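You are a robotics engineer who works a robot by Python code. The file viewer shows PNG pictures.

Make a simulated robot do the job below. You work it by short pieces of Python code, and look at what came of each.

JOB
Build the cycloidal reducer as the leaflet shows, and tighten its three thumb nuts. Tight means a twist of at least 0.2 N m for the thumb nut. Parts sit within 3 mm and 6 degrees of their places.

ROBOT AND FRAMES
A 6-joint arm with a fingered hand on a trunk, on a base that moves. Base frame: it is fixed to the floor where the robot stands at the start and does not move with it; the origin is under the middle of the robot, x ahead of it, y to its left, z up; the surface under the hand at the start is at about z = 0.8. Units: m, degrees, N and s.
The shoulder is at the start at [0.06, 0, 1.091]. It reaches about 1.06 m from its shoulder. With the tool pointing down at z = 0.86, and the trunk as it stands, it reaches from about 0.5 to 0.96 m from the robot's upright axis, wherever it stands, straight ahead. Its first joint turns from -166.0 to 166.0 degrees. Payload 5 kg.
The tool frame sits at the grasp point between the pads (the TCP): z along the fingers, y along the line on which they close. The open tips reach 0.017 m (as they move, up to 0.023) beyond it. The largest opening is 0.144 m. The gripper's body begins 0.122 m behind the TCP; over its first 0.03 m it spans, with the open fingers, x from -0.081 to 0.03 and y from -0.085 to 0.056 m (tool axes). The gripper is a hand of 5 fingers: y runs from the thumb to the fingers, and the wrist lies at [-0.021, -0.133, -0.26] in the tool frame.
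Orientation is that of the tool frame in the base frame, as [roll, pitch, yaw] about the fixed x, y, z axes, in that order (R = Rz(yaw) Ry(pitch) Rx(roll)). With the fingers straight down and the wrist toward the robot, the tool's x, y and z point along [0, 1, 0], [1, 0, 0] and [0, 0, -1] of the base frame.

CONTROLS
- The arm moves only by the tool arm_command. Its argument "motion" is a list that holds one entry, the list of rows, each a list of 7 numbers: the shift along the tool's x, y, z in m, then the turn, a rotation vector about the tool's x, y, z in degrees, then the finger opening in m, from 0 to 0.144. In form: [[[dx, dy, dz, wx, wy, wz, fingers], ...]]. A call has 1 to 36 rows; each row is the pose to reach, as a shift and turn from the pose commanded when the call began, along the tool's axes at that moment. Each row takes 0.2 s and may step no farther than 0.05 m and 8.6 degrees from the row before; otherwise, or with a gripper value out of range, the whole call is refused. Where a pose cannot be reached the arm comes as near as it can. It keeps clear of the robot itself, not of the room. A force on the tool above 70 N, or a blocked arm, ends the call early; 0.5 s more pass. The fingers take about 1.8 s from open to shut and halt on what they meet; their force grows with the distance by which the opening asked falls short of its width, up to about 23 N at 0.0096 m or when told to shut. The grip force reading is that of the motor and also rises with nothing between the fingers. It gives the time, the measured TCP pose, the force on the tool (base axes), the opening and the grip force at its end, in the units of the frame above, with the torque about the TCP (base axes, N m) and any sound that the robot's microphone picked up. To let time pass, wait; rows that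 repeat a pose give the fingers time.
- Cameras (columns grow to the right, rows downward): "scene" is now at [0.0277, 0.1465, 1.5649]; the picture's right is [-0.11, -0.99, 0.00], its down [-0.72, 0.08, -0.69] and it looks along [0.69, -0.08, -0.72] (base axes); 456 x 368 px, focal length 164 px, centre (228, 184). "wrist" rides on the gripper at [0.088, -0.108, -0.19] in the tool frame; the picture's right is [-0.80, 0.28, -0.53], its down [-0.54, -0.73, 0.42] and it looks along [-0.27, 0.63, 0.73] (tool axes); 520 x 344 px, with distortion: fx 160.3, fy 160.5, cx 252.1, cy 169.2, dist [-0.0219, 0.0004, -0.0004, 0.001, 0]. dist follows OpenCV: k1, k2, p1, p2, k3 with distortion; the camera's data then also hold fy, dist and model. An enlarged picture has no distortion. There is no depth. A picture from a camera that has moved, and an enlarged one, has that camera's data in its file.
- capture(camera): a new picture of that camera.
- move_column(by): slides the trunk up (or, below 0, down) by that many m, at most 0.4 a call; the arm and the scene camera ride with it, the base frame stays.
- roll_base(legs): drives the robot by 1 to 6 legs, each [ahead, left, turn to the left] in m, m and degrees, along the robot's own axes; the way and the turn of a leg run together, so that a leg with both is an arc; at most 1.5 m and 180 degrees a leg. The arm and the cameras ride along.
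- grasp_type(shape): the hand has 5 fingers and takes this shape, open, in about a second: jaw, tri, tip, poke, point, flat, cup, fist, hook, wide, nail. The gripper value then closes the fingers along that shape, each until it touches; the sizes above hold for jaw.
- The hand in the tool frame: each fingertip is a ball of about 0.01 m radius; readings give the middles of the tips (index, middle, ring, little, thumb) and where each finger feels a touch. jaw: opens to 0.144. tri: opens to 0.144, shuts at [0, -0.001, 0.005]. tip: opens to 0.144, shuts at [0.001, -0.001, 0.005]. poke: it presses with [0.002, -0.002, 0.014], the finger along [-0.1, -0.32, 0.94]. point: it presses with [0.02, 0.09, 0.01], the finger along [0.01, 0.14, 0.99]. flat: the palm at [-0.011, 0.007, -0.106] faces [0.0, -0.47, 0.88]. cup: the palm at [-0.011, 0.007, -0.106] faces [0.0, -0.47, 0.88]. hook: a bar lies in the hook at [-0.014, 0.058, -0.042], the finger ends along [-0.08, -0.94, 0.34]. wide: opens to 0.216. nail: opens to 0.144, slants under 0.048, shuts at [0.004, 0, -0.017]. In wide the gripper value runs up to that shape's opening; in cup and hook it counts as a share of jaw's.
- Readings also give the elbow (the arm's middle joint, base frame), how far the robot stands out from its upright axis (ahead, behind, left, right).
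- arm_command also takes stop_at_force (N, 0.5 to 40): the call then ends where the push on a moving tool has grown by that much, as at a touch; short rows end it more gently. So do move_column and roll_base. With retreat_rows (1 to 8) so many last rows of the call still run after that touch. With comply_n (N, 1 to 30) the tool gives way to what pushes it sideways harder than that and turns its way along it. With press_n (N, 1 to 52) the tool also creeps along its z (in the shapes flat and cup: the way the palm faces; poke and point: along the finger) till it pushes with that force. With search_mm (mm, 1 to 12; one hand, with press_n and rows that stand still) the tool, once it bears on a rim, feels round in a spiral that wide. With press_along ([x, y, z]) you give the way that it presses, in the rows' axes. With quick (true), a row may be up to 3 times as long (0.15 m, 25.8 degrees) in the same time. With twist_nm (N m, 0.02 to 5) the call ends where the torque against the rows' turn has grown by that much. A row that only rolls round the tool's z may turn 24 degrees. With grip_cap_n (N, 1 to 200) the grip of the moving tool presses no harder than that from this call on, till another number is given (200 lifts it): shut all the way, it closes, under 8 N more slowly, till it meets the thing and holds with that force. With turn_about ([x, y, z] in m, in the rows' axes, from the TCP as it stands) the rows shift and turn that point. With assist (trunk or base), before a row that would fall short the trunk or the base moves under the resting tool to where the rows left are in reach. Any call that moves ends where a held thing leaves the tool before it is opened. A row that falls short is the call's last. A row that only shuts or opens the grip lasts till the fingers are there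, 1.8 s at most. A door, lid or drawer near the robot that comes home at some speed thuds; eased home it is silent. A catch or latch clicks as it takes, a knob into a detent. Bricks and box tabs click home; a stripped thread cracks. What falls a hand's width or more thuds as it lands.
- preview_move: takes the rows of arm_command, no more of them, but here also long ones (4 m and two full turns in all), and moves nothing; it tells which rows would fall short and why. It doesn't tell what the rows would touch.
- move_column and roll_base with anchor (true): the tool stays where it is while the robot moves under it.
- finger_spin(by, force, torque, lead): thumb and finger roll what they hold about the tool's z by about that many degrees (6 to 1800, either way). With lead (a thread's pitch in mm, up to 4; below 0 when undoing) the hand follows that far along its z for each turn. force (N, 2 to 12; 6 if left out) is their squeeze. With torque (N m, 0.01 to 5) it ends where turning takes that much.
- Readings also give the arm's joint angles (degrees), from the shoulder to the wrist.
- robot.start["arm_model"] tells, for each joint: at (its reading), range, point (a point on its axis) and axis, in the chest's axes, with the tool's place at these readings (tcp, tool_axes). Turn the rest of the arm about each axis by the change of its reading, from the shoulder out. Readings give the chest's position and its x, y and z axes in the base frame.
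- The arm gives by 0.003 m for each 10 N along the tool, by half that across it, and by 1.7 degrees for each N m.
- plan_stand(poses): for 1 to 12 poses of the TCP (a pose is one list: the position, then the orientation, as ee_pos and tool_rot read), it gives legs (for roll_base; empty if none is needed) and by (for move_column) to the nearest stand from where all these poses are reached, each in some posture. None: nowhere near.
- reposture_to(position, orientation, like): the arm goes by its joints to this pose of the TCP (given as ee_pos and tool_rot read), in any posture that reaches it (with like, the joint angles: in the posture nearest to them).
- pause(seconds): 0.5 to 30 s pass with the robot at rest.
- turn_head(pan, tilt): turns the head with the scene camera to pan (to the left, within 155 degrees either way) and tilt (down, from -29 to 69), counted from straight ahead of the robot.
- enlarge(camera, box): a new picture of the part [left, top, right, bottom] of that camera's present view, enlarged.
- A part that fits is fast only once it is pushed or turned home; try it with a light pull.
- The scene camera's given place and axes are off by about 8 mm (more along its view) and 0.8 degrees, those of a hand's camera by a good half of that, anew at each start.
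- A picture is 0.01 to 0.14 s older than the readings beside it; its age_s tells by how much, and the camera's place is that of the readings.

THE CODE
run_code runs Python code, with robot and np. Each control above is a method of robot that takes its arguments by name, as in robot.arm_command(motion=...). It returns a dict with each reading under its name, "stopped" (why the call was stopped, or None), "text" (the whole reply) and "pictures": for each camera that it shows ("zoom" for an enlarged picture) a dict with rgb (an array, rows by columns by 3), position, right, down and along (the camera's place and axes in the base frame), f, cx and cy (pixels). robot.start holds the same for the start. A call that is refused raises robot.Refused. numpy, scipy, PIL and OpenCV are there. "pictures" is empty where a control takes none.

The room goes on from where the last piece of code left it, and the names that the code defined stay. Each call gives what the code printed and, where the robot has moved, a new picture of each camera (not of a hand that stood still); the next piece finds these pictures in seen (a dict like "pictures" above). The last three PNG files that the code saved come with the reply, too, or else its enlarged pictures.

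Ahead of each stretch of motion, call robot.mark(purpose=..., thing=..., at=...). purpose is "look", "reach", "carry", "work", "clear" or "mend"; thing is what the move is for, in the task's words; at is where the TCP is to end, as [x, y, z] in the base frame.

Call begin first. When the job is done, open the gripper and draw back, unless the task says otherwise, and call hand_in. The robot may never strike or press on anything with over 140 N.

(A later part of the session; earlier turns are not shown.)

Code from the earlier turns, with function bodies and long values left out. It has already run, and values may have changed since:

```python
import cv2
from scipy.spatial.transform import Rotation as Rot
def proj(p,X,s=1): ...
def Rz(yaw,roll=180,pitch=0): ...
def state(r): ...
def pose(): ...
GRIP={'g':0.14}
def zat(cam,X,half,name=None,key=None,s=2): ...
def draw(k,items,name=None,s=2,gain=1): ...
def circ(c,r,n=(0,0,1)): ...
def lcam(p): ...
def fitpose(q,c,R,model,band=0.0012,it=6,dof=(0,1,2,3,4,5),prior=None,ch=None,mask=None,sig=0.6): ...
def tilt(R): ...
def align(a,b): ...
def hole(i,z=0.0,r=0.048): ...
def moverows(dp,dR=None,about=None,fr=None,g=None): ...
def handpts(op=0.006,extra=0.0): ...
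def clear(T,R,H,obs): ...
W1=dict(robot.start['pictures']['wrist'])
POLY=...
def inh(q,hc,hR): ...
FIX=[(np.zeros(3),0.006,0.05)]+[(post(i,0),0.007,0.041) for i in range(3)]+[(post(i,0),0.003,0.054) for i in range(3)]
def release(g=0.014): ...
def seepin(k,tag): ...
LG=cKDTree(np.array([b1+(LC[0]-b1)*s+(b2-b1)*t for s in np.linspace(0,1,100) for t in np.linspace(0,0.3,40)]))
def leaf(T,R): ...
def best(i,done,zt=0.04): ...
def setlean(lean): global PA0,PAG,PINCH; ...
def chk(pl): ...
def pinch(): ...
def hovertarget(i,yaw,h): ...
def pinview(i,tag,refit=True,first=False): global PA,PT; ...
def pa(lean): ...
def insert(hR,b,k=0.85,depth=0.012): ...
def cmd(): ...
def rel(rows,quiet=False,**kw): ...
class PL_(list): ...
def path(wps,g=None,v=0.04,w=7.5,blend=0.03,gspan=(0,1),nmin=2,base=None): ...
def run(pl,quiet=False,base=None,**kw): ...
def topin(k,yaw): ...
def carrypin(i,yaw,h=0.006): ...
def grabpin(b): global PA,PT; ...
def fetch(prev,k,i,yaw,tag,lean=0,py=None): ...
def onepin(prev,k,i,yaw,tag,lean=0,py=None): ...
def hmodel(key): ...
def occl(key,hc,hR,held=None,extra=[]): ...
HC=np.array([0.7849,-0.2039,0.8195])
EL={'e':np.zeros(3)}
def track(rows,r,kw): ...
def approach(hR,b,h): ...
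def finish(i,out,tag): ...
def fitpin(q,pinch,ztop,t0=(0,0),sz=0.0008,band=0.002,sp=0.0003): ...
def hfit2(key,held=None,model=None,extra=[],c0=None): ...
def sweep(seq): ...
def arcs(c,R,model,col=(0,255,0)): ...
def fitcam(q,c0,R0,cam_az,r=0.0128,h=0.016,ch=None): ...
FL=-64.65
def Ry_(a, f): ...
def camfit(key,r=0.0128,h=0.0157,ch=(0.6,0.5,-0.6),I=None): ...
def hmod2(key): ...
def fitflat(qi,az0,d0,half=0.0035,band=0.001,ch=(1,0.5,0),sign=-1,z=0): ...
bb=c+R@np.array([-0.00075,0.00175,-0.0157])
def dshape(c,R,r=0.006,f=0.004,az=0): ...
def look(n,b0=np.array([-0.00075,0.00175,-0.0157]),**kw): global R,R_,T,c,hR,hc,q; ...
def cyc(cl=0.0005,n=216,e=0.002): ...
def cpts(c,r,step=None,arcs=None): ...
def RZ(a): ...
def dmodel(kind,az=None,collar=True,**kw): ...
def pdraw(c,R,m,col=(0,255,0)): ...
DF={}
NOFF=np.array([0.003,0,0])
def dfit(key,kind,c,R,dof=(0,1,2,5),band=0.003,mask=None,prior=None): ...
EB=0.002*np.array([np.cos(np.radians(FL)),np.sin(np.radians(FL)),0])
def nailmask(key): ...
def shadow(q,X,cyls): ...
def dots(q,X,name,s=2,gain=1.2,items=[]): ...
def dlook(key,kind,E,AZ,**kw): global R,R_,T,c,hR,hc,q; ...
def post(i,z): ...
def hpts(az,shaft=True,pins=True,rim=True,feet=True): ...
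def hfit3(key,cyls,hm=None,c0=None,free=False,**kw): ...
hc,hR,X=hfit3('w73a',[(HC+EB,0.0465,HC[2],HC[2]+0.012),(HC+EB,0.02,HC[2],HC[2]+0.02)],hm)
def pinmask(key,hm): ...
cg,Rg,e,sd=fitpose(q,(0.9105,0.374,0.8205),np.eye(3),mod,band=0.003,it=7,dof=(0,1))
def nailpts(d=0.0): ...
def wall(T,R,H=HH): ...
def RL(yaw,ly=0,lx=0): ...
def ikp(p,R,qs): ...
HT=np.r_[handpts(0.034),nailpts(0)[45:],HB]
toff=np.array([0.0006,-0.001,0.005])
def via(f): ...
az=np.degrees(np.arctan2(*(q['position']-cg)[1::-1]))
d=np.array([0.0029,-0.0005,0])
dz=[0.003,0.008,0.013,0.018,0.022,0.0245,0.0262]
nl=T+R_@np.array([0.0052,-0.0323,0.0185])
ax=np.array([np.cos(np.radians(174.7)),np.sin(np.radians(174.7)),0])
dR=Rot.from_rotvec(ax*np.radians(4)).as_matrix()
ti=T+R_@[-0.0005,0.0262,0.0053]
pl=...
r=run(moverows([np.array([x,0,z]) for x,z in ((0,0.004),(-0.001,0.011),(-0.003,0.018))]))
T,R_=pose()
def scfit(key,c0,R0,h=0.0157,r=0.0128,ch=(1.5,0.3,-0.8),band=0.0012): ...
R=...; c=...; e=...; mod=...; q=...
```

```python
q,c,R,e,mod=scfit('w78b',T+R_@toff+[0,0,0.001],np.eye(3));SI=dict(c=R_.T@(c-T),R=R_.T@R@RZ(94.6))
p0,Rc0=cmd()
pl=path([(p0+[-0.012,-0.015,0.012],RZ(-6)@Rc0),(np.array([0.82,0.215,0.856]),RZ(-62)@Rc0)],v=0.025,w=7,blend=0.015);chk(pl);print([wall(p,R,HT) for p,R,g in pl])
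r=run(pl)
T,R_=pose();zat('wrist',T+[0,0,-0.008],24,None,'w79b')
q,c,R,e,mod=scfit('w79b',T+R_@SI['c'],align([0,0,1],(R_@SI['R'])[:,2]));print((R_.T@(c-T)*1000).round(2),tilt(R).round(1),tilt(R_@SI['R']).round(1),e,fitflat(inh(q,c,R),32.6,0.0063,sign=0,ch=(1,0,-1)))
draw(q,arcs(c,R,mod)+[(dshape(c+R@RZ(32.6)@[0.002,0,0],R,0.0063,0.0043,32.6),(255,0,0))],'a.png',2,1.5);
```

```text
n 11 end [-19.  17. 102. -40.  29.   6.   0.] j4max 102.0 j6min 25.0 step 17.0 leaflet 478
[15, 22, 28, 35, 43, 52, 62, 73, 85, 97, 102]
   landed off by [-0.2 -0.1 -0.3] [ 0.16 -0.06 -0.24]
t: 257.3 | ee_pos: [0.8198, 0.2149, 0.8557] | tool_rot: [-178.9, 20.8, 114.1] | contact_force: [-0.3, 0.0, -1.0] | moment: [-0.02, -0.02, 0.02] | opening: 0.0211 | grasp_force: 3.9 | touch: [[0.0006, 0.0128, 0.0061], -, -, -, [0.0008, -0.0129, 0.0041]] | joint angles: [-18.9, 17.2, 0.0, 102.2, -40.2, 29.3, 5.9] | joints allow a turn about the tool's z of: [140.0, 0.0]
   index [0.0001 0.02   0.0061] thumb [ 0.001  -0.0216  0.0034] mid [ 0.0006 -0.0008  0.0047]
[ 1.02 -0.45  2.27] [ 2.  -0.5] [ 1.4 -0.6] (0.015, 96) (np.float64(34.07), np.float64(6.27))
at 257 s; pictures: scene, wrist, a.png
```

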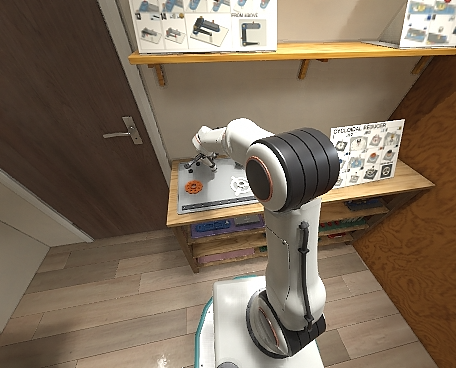

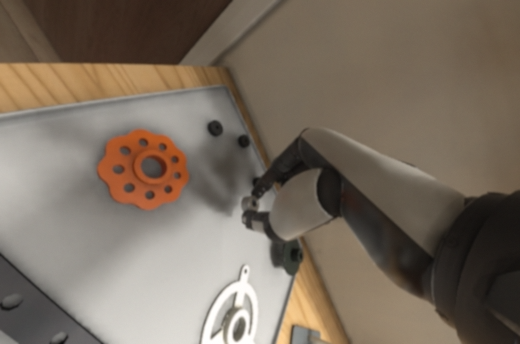

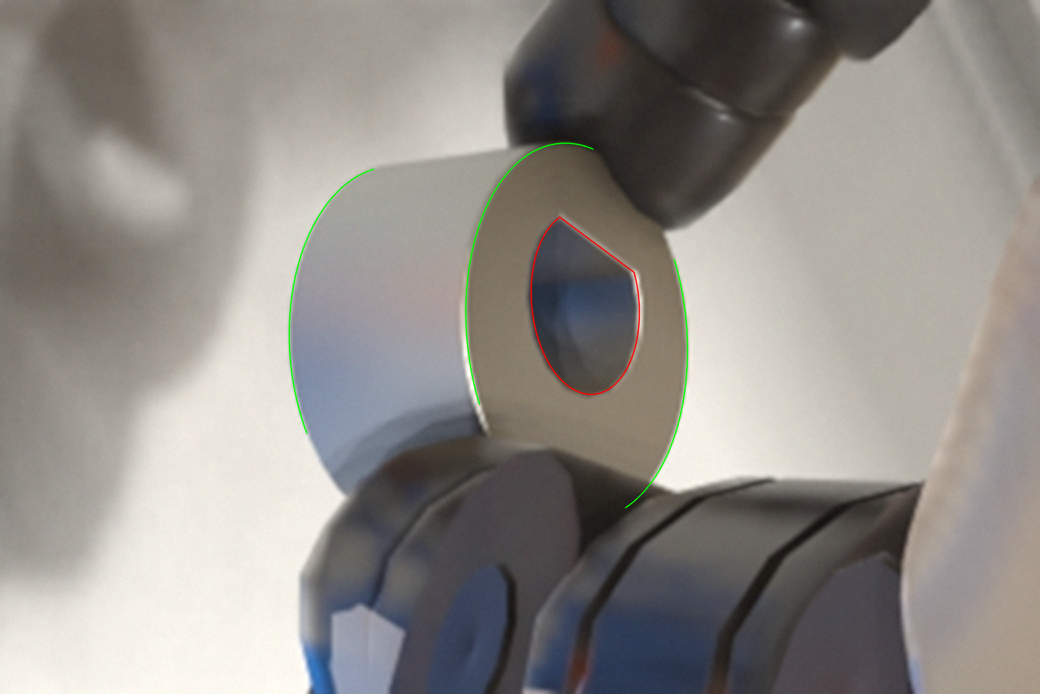

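```python
SI=dict(c=(SI['c']+R_.T@(c-T))/2,R=R_.T@R@RZ(33.3))
Rt=RZ(FL)@SI['R'].T;bore_t=SI['c']+SI['R']@np.array([0.002,0,-0.0157]);Tt=HC+[0,0,0.058]-Rt@bore_t;print(Tt,Rot.from_matrix(Rt).as_euler('xyz',degrees=True))
p0,Rc0=cmd()
pl=path([(np.array([0.80,0.13,0.905]),RZ(-22)@Rc0),(np.array([0.785,-0.02,0.915]),RZ(-60)@Rc0),(np.array([Tt[0],Tt[1]+0.008,0.913]),RZ(2)@Rt),(Tt,Rt)],v=0.026,w=7,blend=0.015);chk(pl);print(min(wall(p,R,HT) for p,R,g in pl))
hub=[(np.array([0.872,0.056,0]),0.013,0.861),(np.array([0.872,0.056,0]),0.041,0.84)];Hc=np.r_[HT,[[*(SI['c']+SI['R']@[0,0,-0.008]),0.0155]]]
print('hub clearance',round(min(clear(p,R,Hc,hub) for p,R,g in pl)*1000),'studs',round(min(clear(p-HC,R,Hc,FIX[1:]) for p,R,g in pl)*1000))
robot.mark(purpose='carry',thing='steel cam',at=[float(a) for a in Tt-[0,0,0.038]])
r=run(pl)
T,R_=pose();zat('wrist',T+[0,0,-0.035],62,'a.png','w80a');zat('wrist',T+[0,0,-0.015],24,None,'w80b')
def slook(n):
    global q,c,R,hc,hR,T,R_,bb
    T,R_=pose()
    q,c,R,e,mod=scfit(n+'b',T+R_@SI['c'],align([0,0,1],(R_@SI['R'])[:,2]));fl=fitflat(inh(q,c,R),FL,0.0063,sign=0,ch=(1,0,-1))
    qf=lcam(dict(W1,tcp=T,R=R_));hm=lambda u0,X: np.array([cv2.pointPolygonTest(POLY,(float(u),float(v)),False)<0 for u,v in proj(qf,X)])
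    hc,hR,X=hfit3(n+'a',[(HC+EB,0.0465,HC[2],HC[2]+0.012),(c,0.014,c[2]-0.017,c[2]+0.001)],hm)
    bb=c+R@RZ(FL)@[0.002,0,-0.0157]
    print('tool',(R_.T@(c-T)*1000).round(2),'tilt',tilt(R).round(1),e,'flat',fl,'bottom',((bb-hc)*1000).round(2))
    dots(lcam(n+'a'),X,'a.png')
    draw(q,arcs(c,R,mod)+[(dshape(c+R@RZ(FL)@[0.002,0,z],R,0.0063,0.0043,FL),(0,255,0)) for z in (0,-0.0157)]+[(dshape(hc+[0,0,z],np.eye(3),0.0058,0.0038,FL),(255,0,0)) for z in (0.02,0.035,0.05)],'b.png',2,1.3)
slook('w80')
```

```text
[ 0.7843 -0.2023  0.8959] [179.3454  22.0607  15.5088]
n 19 end [ 10.  37.  68. -73.  95.  38.   0.] j4max 102.0 j6min 29.0 step 5.0 leaflet 65
90
hub clearance 50 studs 38
   landed off by [-0.8  1.5 -0.4] [-0.19  0.19  0.15]
t: 262.3 | ee_pos: [0.7835, -0.2008, 0.8955] | tool_rot: [179.2, 22.3, 15.6] | contact_force: [0.5, -0.2, -0.9] | moment: [0.0, -0.02, -0.01] | opening: 0.0212 | grasp_force: 4.2 | touch: [[0.0014, 0.0129, 0.0052], -, -, -, [0.0008, -0.013, 0.004]] | joint angles: [9.6, 36.6, 0.0, 68.3, -72.8, 95.5, 38.4] | joints allow a turn about the tool's z of: [40.0, -130.0]
   index [0.0002 0.0206 0.0064] thumb [ 0.001  -0.0216  0.0034] mid [ 0.0006 -0.0005  0.0049]
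housing [ 0.785  -0.2045  0.8194] [ 0.    0.   -0.39] (0.093, 245) sd [0.05 0.05 0.09]
tool [0.62 0.27 3.67] tilt [0.1 1.1] (0.017, 103) flat (np.float64(-61.12), np.float64(6.66)) bottom [-1.33  1.07 56.83]
at 262 s; pictures: scene, wrist, a.png, b.png
```

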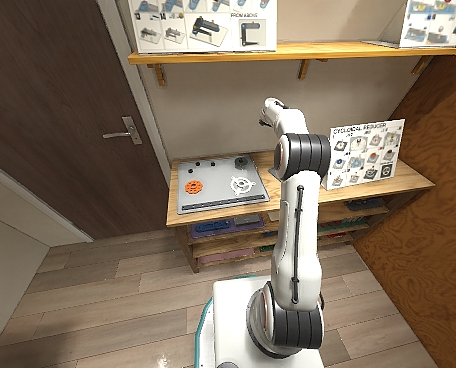

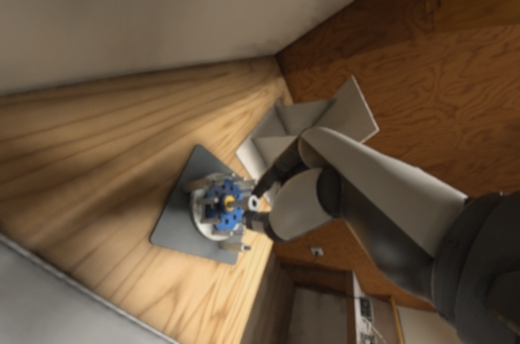

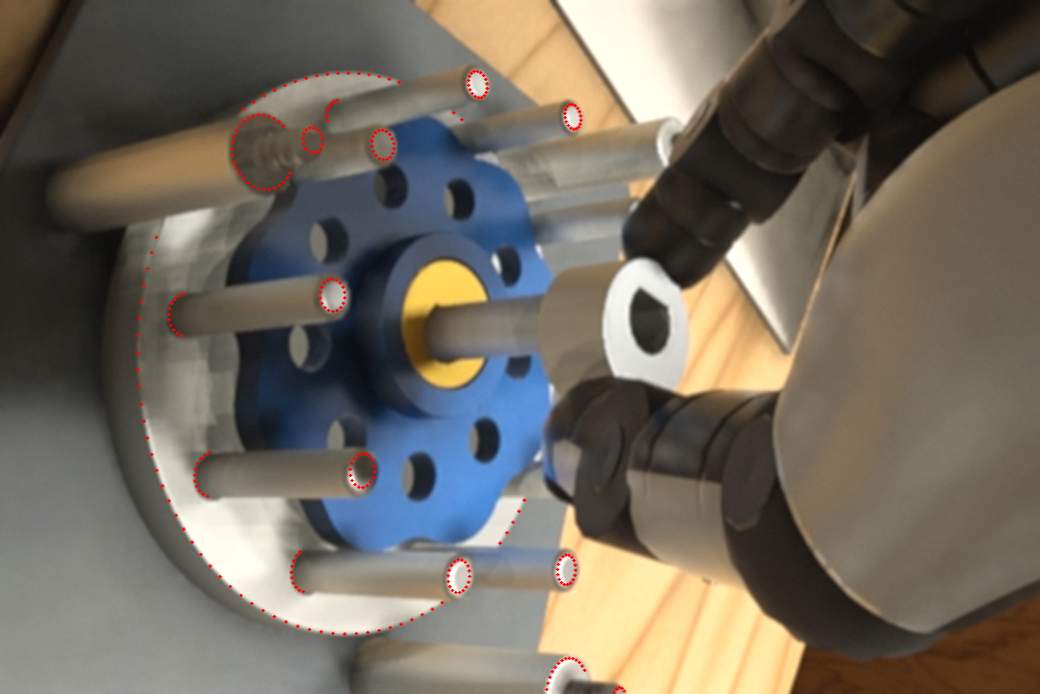

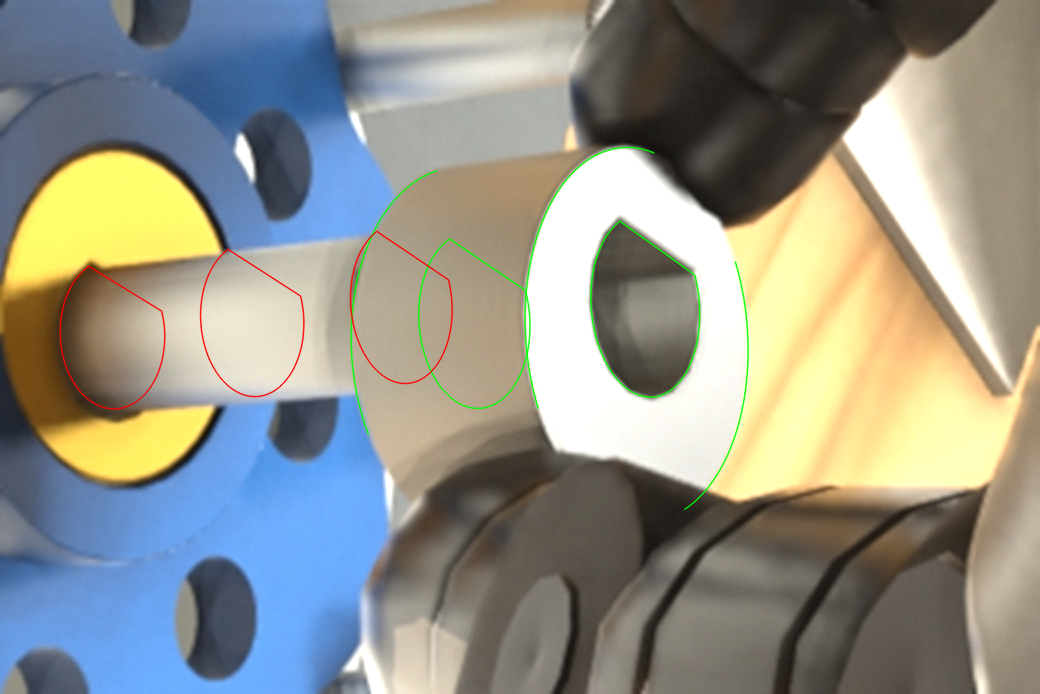

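```python
print(fitflat(inh(q,c,R),FL,0.0063,sign=1,ch=(1,1,1)))
d=np.array([0.0005,-0.0009,0])
robot.mark(purpose='work',thing='steel cam',at=[float(a) for a in Tt-[0,0,0.038]])
r=run(moverows([d*0.6-[0,0,0.002],d-[0,0,0.004],d-[0,0,0.0052]],align(R[:,2],[0,0,1]),bb,fr=[0.5,1]),stop_at_force=1.5)
T,R_=pose();zat('wrist',T+[0,0,-0.033],62,None,'w81a');zat('wrist',T+[0,0,-0.015],24,None,'w81b');slook('w81');print(fitflat(inh(q,c,R),FL,0.0063,sign=1,ch=(1,1,1)))
```

```text
(np.float64(-64.71), np.float64(6.56))
t: 263.1 | ee_pos: [0.7845, -0.2025, 0.8897] | tool_rot: [-179.1, 22.0, 16.2] | contact_force: [-0.1, 1.1, -0.2] | moment: [-0.02, 0.0, -0.03] | opening: 0.0212 | grasp_force: 4.3 | touch: [[0.0013, 0.0131, 0.0052], -, -, -, [0.0007, -0.0134, 0.0035]] | joint angles: [10.2, 37.0, 0.0, 67.8, -71.1, 94.9, 37.6] | joints allow a turn about the tool's z of: [40.0, -120.0]
   index [0.0002 0.0206 0.0064] thumb [ 0.001  -0.0216  0.0034] mid [ 0.0006 -0.0005  0.0049]
housing [ 0.7851 -0.205   0.8188] [ 0.    0.   -0.37] (0.088, 242) sd [0.05 0.05 0.09]
tool [ 0.85 -0.05  2.98] tilt [ 0.1 -0.3] (0.015, 103) flat (np.float64(-64.06), np.float64(6.6)) bottom [-0.12  0.76 52.1 ]
(np.float64(-64.78), np.float64(6.53))
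at 263 s; pictures: scene, wrist, a.png, b.png
```

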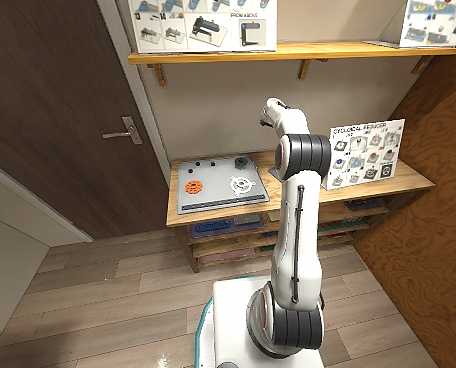

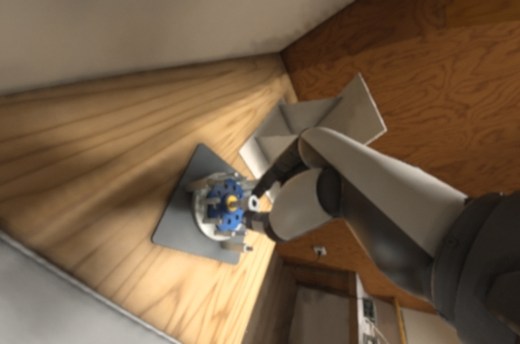

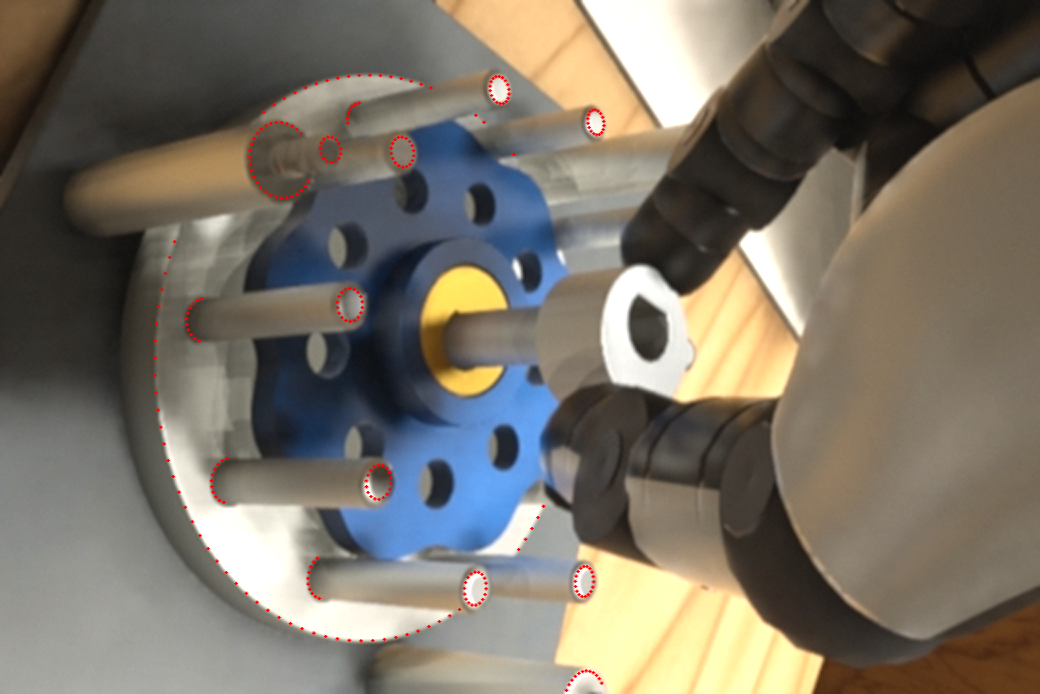

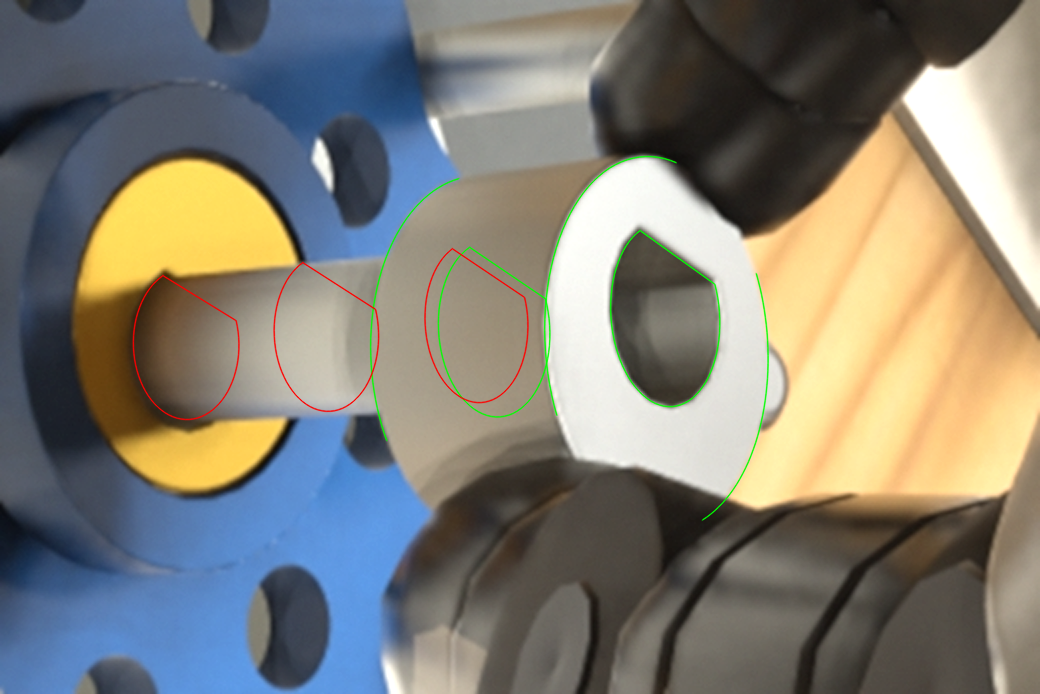

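```python
d=np.array([0.0,-0.0006,0]);dz=[0.0005,0.0015,0.003,0.005,0.007,0.009]
r=run(moverows([d-[0,0,z] for z in dz]),stop_at_force=1.8)
T,R_=pose();zat('wrist',T+[0,0,-0.03],62,None,'w82a');zat('wrist',T+[0,0,-0.015],24,None,'w82b');slook('w82')
```

```text
t: 264.6 | ee_pos: [0.7845, -0.2024, 0.8806] | tool_rot: [-179.4, 21.9, 16.2] | contact_force: [1.1, 0.9, -0.9] | moment: [0.03, 0.0, 0.02] | opening: 0.0213 | grasp_force: 3.8 | touch: [[0.0012, 0.013, 0.0047], -, -, -, [0.0017, -0.0126, 0.004]] | joint angles: [10.3, 37.3, 0.0, 68.7, -70.8, 93.6, 38.9] | joints allow a turn about the tool's z of: [40.0, -130.0]
   index [0.0002 0.0206 0.0064] thumb [-0.0004 -0.022   0.0041] mid [-0.0001 -0.0007  0.0053]
housing [ 0.7854 -0.2042  0.8195] [ 0.    0.   -0.37] (0.094, 245) sd [0.06 0.05 0.1 ]
tool [0.7  0.03 3.24] tilt [-2.4 -1. ] (0.015, 102) flat (np.float64(-63.77), np.float64(6.49)) bottom [ 0.1   0.09 42.16]
at 265 s; pictures: scene, wrist, a.png, b.png
```

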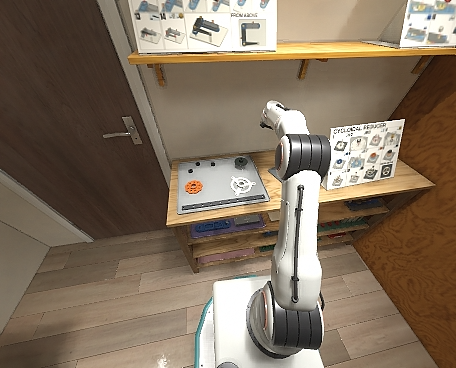

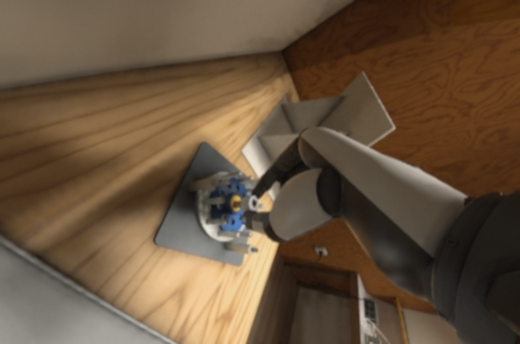

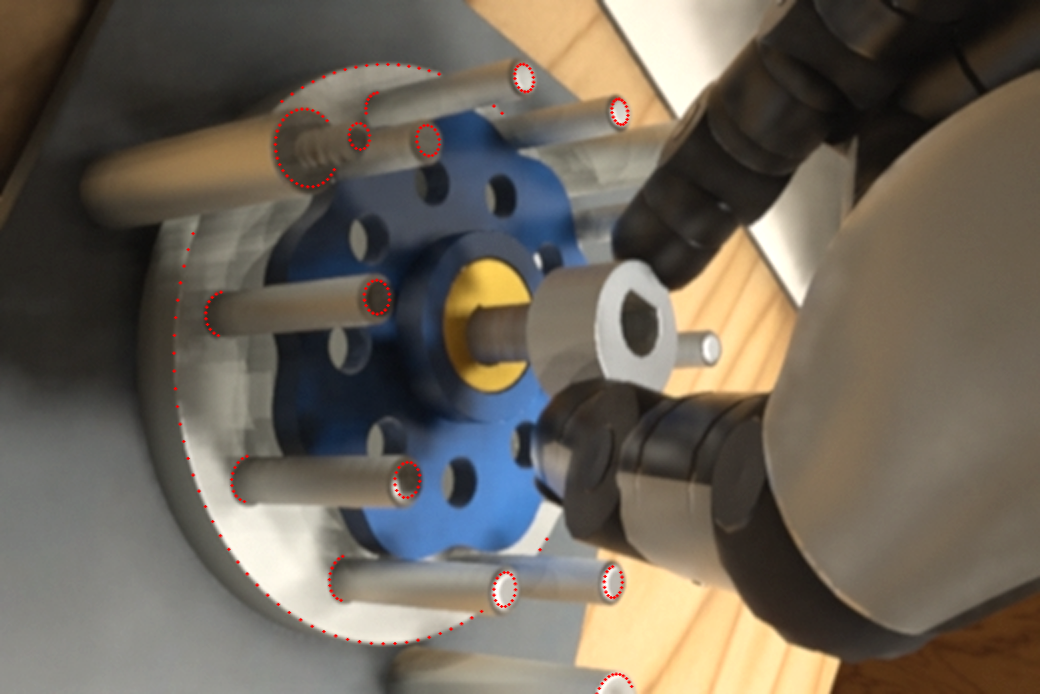

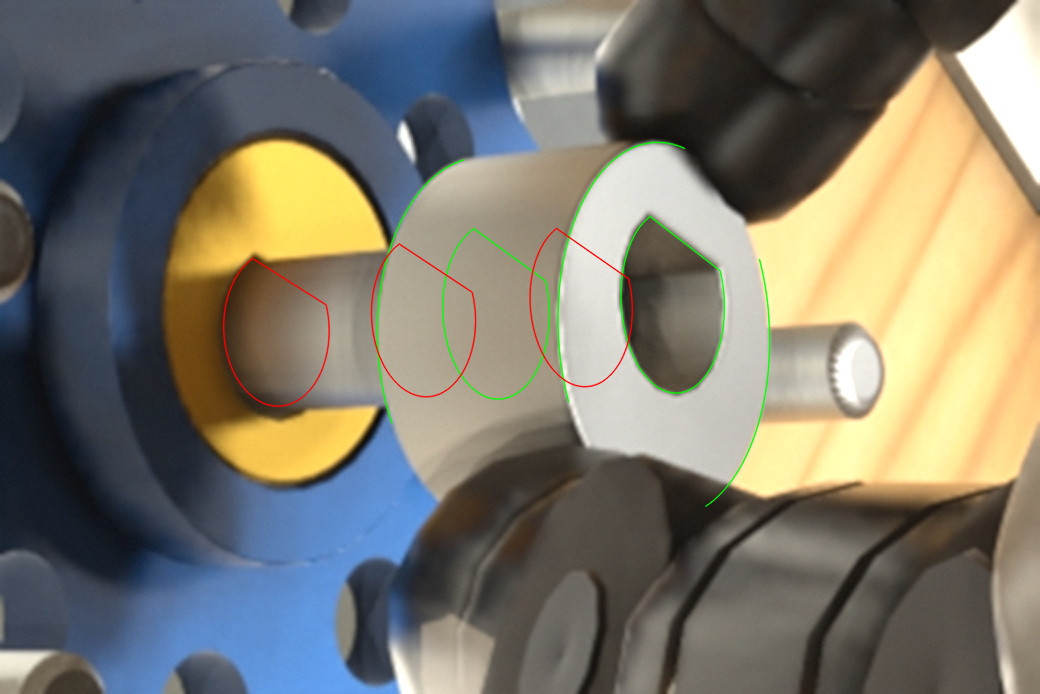

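```python
d=np.array([0.0005,0.0001,0]);obs=FIX+[(hole(j),0.004,0.041) for j in range(1,11)]
print([round(clear(T+d-[0,0,0.022]-hc,R_,np.r_[handpts(op),HT[63:]],obs[1:])*1000,1) for op in (0.0255,0.031)])
dz=[0.002,0.007,0.012,0.016,0.019,0.021,0.0225]
r=run(moverows([d-[0,0,z] for z in dz]),stop_at_force=2.2)
T,R_=pose();zat('wrist',T+[0,0,-0.015],62,None,'w83a');zat('wrist',T+[0,0,-0.012],24,None,'w83b');slook('w83')
```

```text
[np.float64(4.0), np.float64(2.2)]
t: 266.5 | ee_pos: [0.7854, -0.2039, 0.8597] | tool_rot: [-179.4, 21.6, 16.1] | contact_force: [0.0, 1.1, 0.2] | moment: [0.01, 0.04, -0.04] | opening: 0.0223 | grasp_force: 3.8 | touch: [[0.001, 0.0115, 0.0051], -, -, -, [0.0019, -0.0126, 0.0041]] | joint angles: [10.4, 38.0, 0.0, 70.7, -70.0, 90.8, 42.1] | joints allow a turn about the tool's z of: [40.0, -130.0]
   index [0.0012 0.0199 0.0058] thumb [ 0.0005 -0.0232  0.0037] mid [ 0.0008 -0.0016  0.0047]
housing [ 0.7859 -0.2051  0.8202] [ 0.    0.   -0.03] (0.094, 210) sd [0.05 0.05 0.08]
tool [ 1.05 -0.93  2.44] tilt [-1.2  1.3] (0.02, 88) flat (np.float64(-70.83), np.float64(6.25)) bottom [ 0.45 -0.04 21.22]
at 267 s; pictures: scene, wrist, a.png, b.png
```

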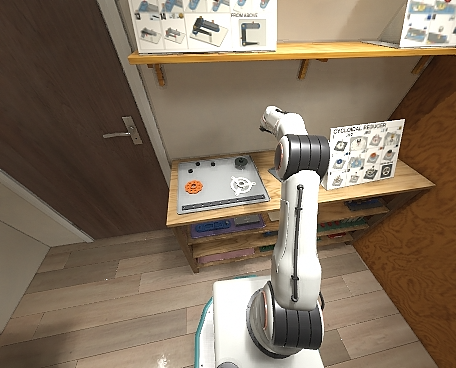

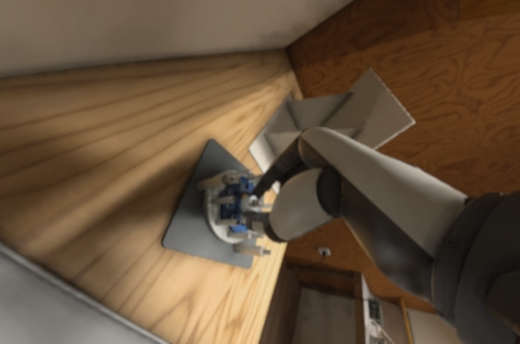

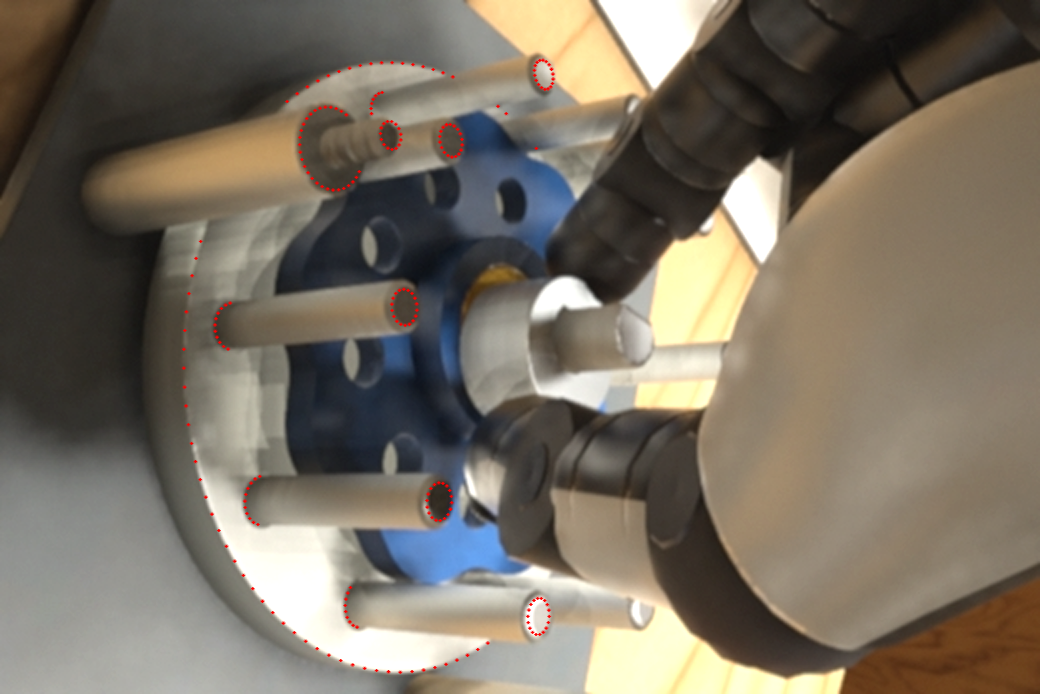

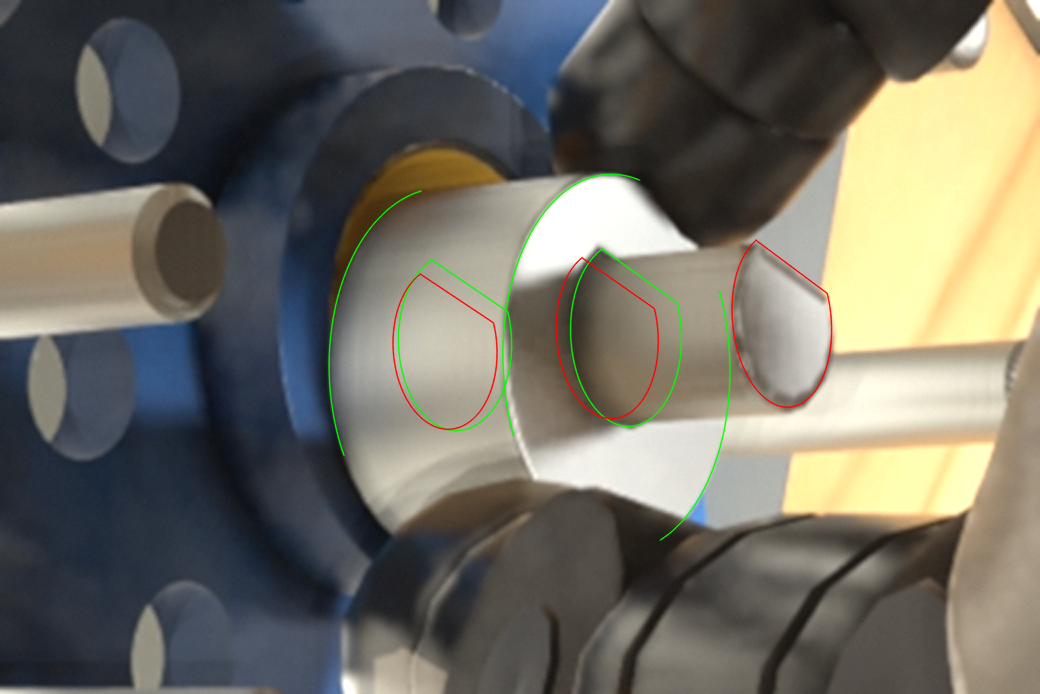

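```python
T,R_=pose()
robot.mark(purpose='clear',thing='steel cam',at=[float(T[0]),float(T[1]),0.907])
dz=[-0.0008,-0.0008,0.006,0.022,0.040,0.048];g=[0,0.029,0.029,0.031,0.036,0.04]
r=run(moverows([np.array([0,0,z]) for z in dz],g=g))
T,R_=pose();zat('wrist',HC+[0,0,0.03],58,None,'w84a');zat('wrist',HC+[0,0,0.03],22,None,'w84b')
qf=lcam(dict(W1,tcp=T,R=R_));hm=lambda u0,X: np.array([cv2.pointPolygonTest(POLY,(float(u),float(v)),False)<0 for u,v in proj(qf,X)])
hc,hR,X=hfit3('w84a',[(HC+EB,0.0465,HC[2],HC[2]+0.012),(HC-EB,0.014,HC[2],HC[2]+0.036)],hm);dots(lcam('w84a'),X,'a.png')
draw(lcam('w84b'),[(circ(hc-EB+[0,0,z],0.0128),(0,255,0)) for z in(0.020,0.0357)]+[(dshape(hc+[0,0,0.05],np.eye(3),0.0058,0.0038,az=FL),(255,0,0))],'b.png',2,1.2);
Ho=np.array([[0,0.079,0.005,0.011],[0,0.075,-0.03,0.012],[0,0.065,-0.06,0.012]]);print('open index to leaflet',((LG.query(T+Ho[:,:3]@R_.T)[0]-Ho[:,3])*1000).round())
```

```text
t: 268.8 | ee_pos: [0.7856, -0.2034, 0.9055] | tool_rot: [-179.4, 21.6, 16.1] | contact_force: [0.2, 0.9, 0.4] | moment: [0.02, 0.01, -0.05] | opening: 0.0385 | grasp_force: 0.1 | joint angles: [10.4, 36.4, 0.0, 66.6, -71.5, 96.2, 36.1] | joints allow a turn about the tool's z of: [40.0, -120.0]
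   index [0.     0.0309 0.0059] thumb [-0.0003 -0.0306  0.0037] mid [-0.0001  0.0002  0.0048]
housing [ 0.7855 -0.2045  0.8187] [ 0.    0.   -0.17] (0.089, 284) sd [0.05 0.05 0.08]
open index to leaflet [100.  97.  98.]
at 269 s; pictures: scene, wrist, a.png, b.png
```

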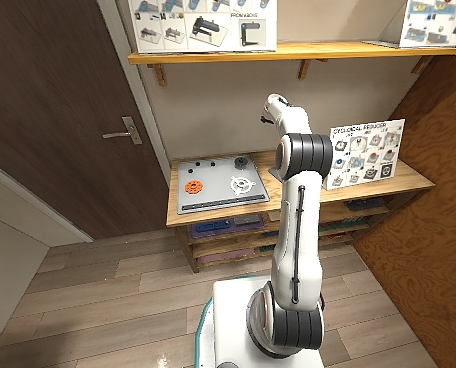

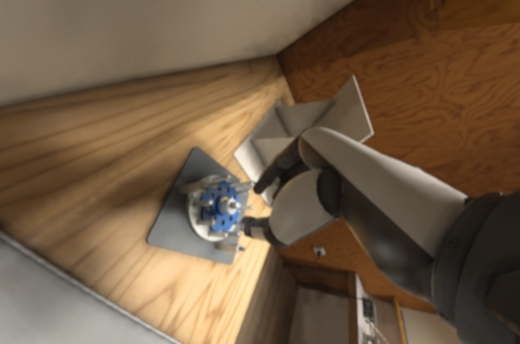

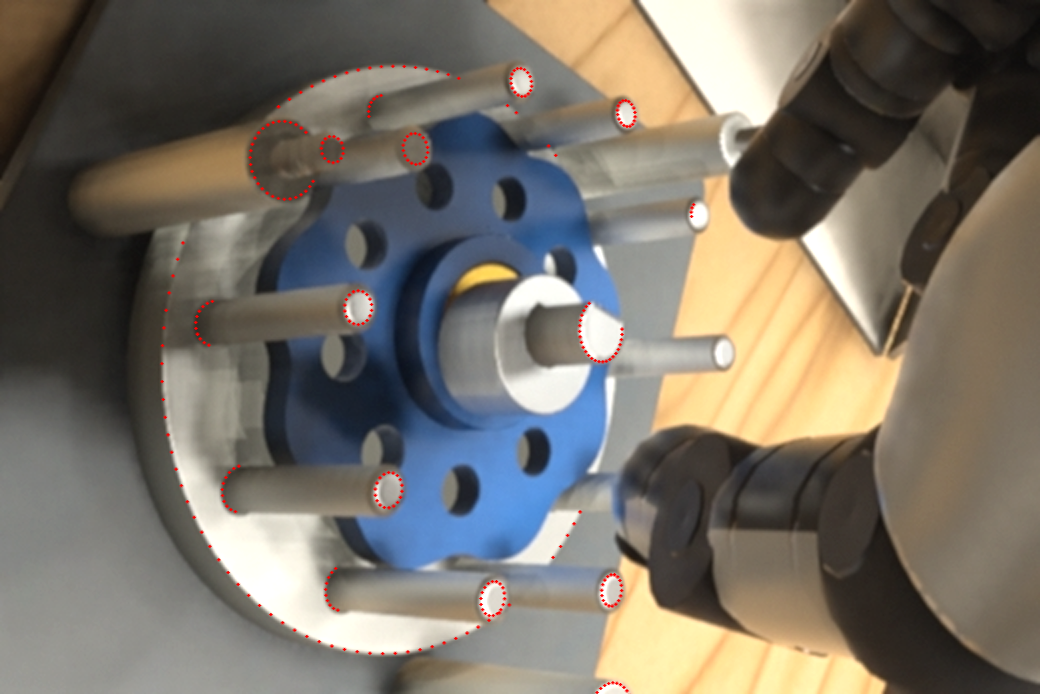

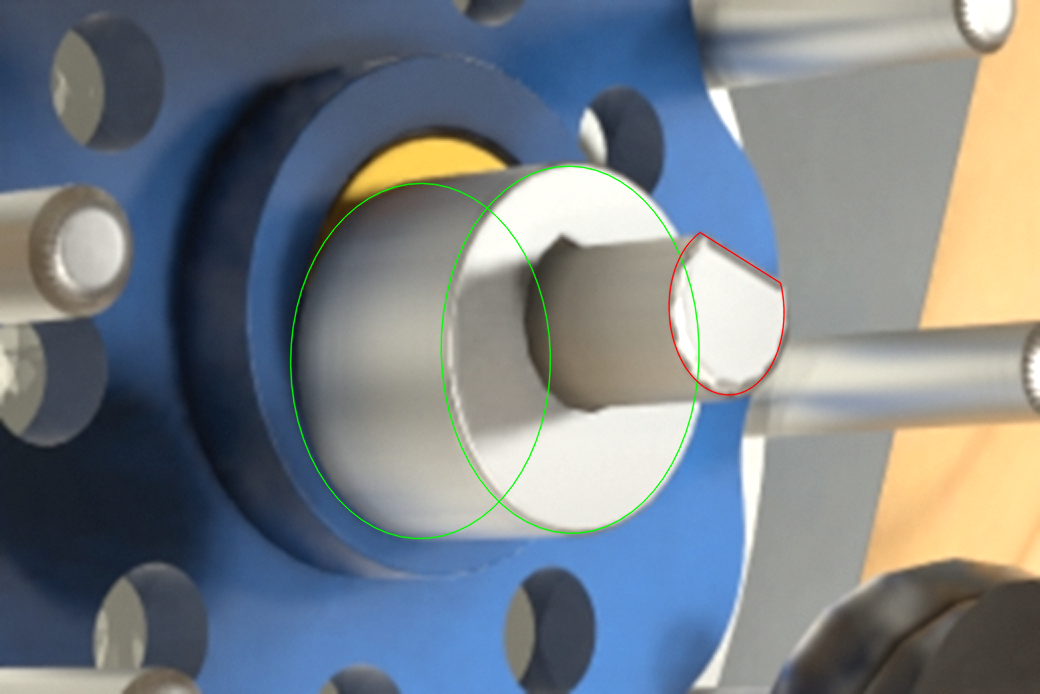

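```python
co=np.array([0.7350,0.3222,0.8115]);YO=-28.65+22.85;Ro_=Rz(YO)
To=np.array([co[0],co[1],0.834])-Ro_@NOFF
robot.mark(purpose='reach',thing='orange disc',at=[float(To[0]),float(To[1]),0.806])
GRIP['g']=0.144
pl=path([(np.array([0.765,0.05,0.908]),RL(5,8)),(np.array([0.745,0.22,0.895]),RL(-3,1)),(To+[0,-0.005,0.032],Ro_),(To,Ro_)],g=0.046,v=0.04,blend=0.03,gspan=(0,0.6));chk(pl)
r=state(robot.grasp_type(shape='nail'))
r=run(pl)
T,R_=pose();zat('wrist',co+[0,0,0.01],55,None,'w85a')
q,c,R,e=dfit('w85a','o',co,DF['o'][1],mask=nailmask('w85a'));print(c,np.degrees(Rot.from_matrix(R).as_rotvec()).round(2),e,'in tool',(R_.T@(c-T)*1000).round(1))
draw(q,pdraw(c,R,dmodel('o')),'b.png',2,1.3);
```

```text
n 16 end [-36.  43.  65. -68. 121.  93.   0.] j4max 80.0 j6min 96.0 step 5.0 leaflet 74
   landed off by [ 0.6 -2.2  1.5] [-0.1   0.01  0.2 ]
t: 274.1 | ee_pos: [0.7326, 0.3203, 0.8355] | tool_rot: [179.9, 0.0, -5.6] | contact_force: [-0.1, 0.1, 0.2] | moment: [0.02, -0.01, 0.02] | opening: 0.0441 | grasp_force: 0.1 | joint angles: [-36.0, 42.4, 0.0, 65.5, -68.4, 120.9, 92.7] | joints allow a turn about the tool's z of: [40.0, -110.0]
   index [ 0.0014  0.0326 -0.0156] thumb [ 0.0021 -0.0338 -0.0177] mid [ 0.0017 -0.0006 -0.0166]
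[0.7351 0.3201 0.8113] [ 0.    0.   18.21] (0.06, 399) in tool [ 2.5 -0.1 24.2]
at 274 s; pictures: scene, wrist, b.png
```

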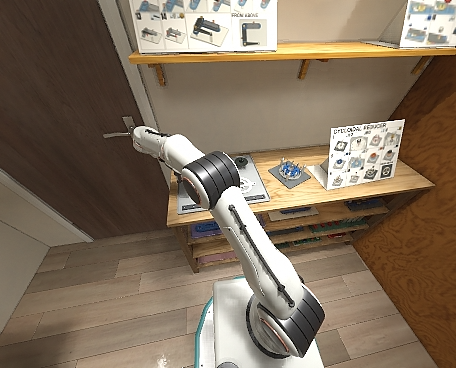

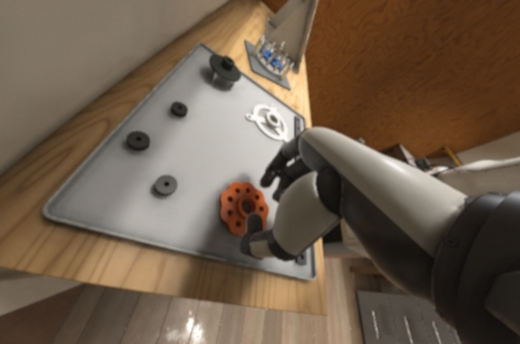

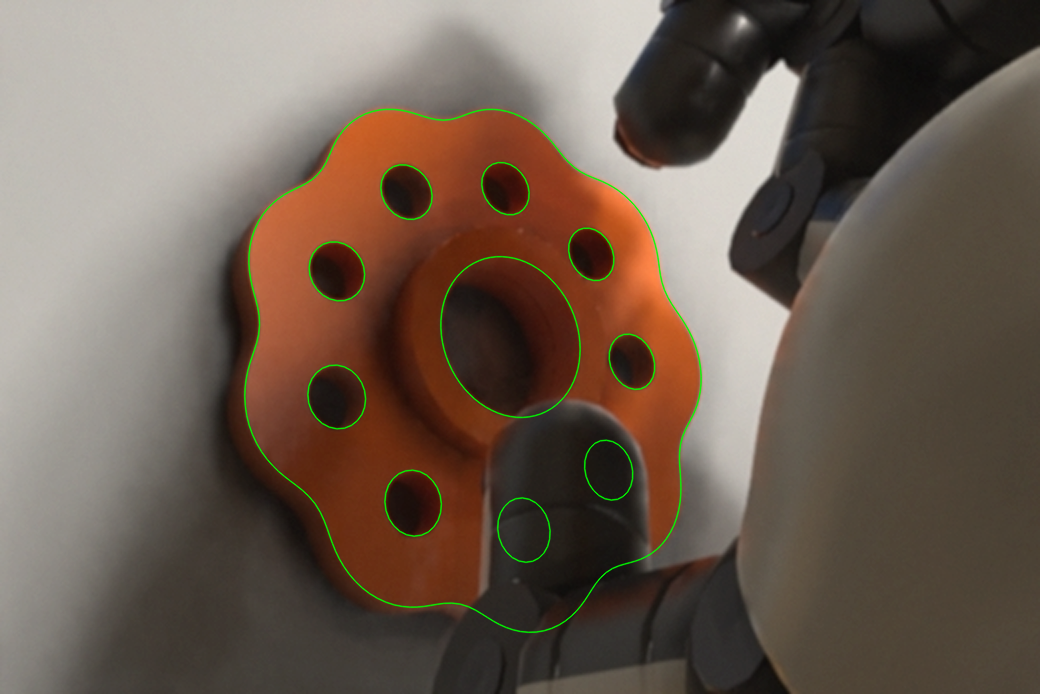

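```python
zat('wrist',[0.872,0.056,0.835],26,None,'w85h');zat('wrist',[0.724,0.077,0.81],40,None,'w85c');zat('wrist',[0.89,0.28,0.815],80,None,'w85n')
d=c-(T+R_@np.array([0.0026,-0.0012,0]));d[2]=0;d+=EL['e']*[0.5,0.5,0];print(d)
dz=[0.005,0.012,0.019,0.024,0.0272]
r=run(moverows([d*min(1,(i+1)/2)-[0,0,z] for i,z in enumerate(dz)]),stop_at_force=3)
r=rel([[0,0,0,0,0,0,0.046],[0,0,0,0,0,0,0.046],[0,0,0,0,0,0,0.0],[0,0,0,0,0,0,0.0]],press_n=3,grip_cap_n=10)
T,R_=pose();zat('wrist',c+[0,0,0.005],55,'a.png','w86a');q,c,R,e=dfit('w86a','o',c,R,mask=nailmask('w86a'));print(c,np.degrees(Rot.from_matrix(R).as_rotvec()).round(2),e,'in tool',(R_.T@(c-T)*1000).round(1))
```

```text
[ 0.0001 -0.0022  0.    ]
t: 275.7 | ee_pos: [0.7317, 0.3181, 0.8063] | tool_rot: [179.9, 0.0, -5.6] | contact_force: [0.4, -1.0, -0.7] | moment: [-0.01, 0.02, -0.01] | opening: 0.0441 | grasp_force: 0.0 | joint angles: [-35.9, 43.7, 0.0, 67.5, -65.8, 116.5, 96.5] | joints allow a turn about the tool's z of: [50.0, -100.0]
   index [ 0.0014  0.0326 -0.0156] thumb [ 0.0021 -0.0338 -0.0177] mid [ 0.0017 -0.0006 -0.0166]
t: 277.0 | ee_pos: [0.7315, 0.3191, 0.8052] | tool_rot: [179.8, -0.1, -5.6] | contact_force: [-0.6, 0.0, 1.6] | mean force: [0.18, 0.08, 2.07] | moment: [-0.07, -0.05, 0.01] | opening: 0.0381 | grasp_force: 5.3 | touch: [[0.0066, 0.0222, -0.0081], -, -, -, [0.0008, -0.0215, -0.0142]] | joint angles: [-36.0, 43.8, 0.0, 67.6, -65.8, 116.3, 96.8] | joints allow a turn about the tool's z of: [100.0, -100.0]
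   index [ 0.0035  0.0282 -0.017 ] thumb [ 0.0033 -0.0287 -0.018 ] mid [ 0.0034 -0.0003 -0.0175]
[0.7337 0.3183 0.8112] [ 0.    0.   18.52] (0.069, 310) in tool [ 2.3  0.6 -6. ]
at 277 s; pictures: scene, wrist, a.png
```

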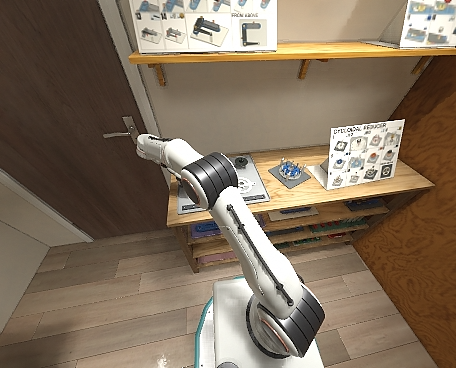

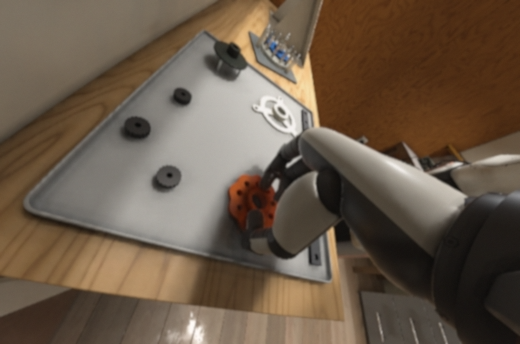

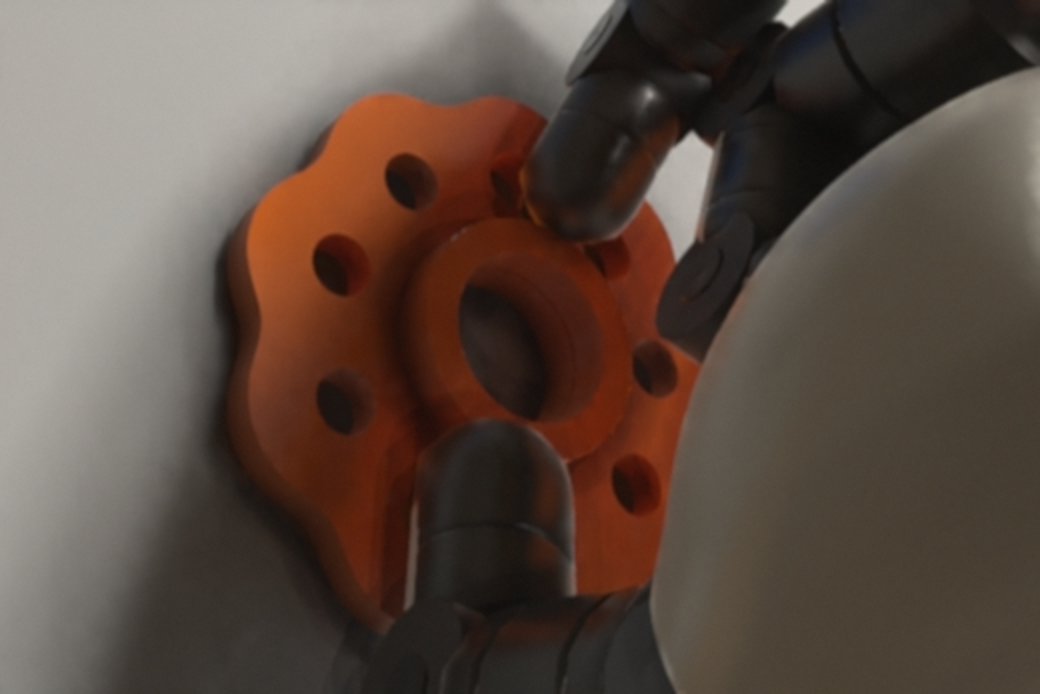

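```python
r=rel([[0,0,0,0,0,0,0.0]]*2,grip_cap_n=10)
if r['grasp_force']>7:
    robot.mark(purpose='carry',thing='orange disc',at=[0.7815,-0.2005,0.843])
    r=run(moverows([np.array([0,0,z]) for z in (0.005,0.012,0.02,0.026)]))
T,R_=pose();zat('wrist',T+R_@[0.002,-0.002,-0.005],55,None,'w87a')
q,c,R,e=dfit('w87a','o',T+R_@[0.0024,-0.0005,-0.005],R,dof=(0,1,2,3,4,5),mask=nailmask('w87a'));print(c,np.degrees(Rot.from_matrix(R).as_rotvec()).round(2),e,'in tool',(R_.T@(c-T)*1000).round(1))
draw(q,pdraw(c,R,dmodel('o')),'b.png',2,1.5);
```

```text
t: 277.9 | ee_pos: [0.732, 0.3188, 0.8055] | tool_rot: [179.8, -0.1, -5.6] | contact_force: [-1.0, 1.2, 3.0] | mean force: [-0.73, 0.15, 2.76] | moment: [-0.08, 0.01, 0.0] | opening: 0.034 | grasp_force: 8.1 | touch: [[0.006, 0.0204, -0.0105], -, -, -, [0.001, -0.0189, -0.0157]] | joint angles: [-35.9, 43.8, 0.0, 67.4, -65.8, 116.4, 96.7] | joints allow a turn about the tool's z of: [100.0, -100.0]
   index [ 0.0027  0.026  -0.0164] thumb [ 0.003  -0.0264 -0.018 ] mid [ 0.0029 -0.0002 -0.0172]
t: 279.3 | ee_pos: [0.7318, 0.3194, 0.8288] | tool_rot: [179.9, 0.0, -5.6] | contact_force: [0.0, 0.6, -0.1] | moment: [0.04, 0.01, -0.02] | opening: 0.0198 | grasp_force: 0.1 | joint angles: [-35.9, 42.6, 0.0, 66.2, -67.7, 119.7, 93.7] | joints allow a turn about the tool's z of: [40.0, -110.0] | stopped in row 4: the held thing left the tool; the commanded pose is now the measured one
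   index [ 0.0044  0.0202 -0.016 ] thumb [ 0.0023 -0.0194 -0.0185] mid [ 0.0034  0.0004 -0.0173]
[0.7363 0.3209 0.8358] [ 1.24 -0.26 17.26] (0.137, 213) in tool [ 4.4 -2.  -7. ]
at 280 s; pictures: scene, wrist, b.png
```

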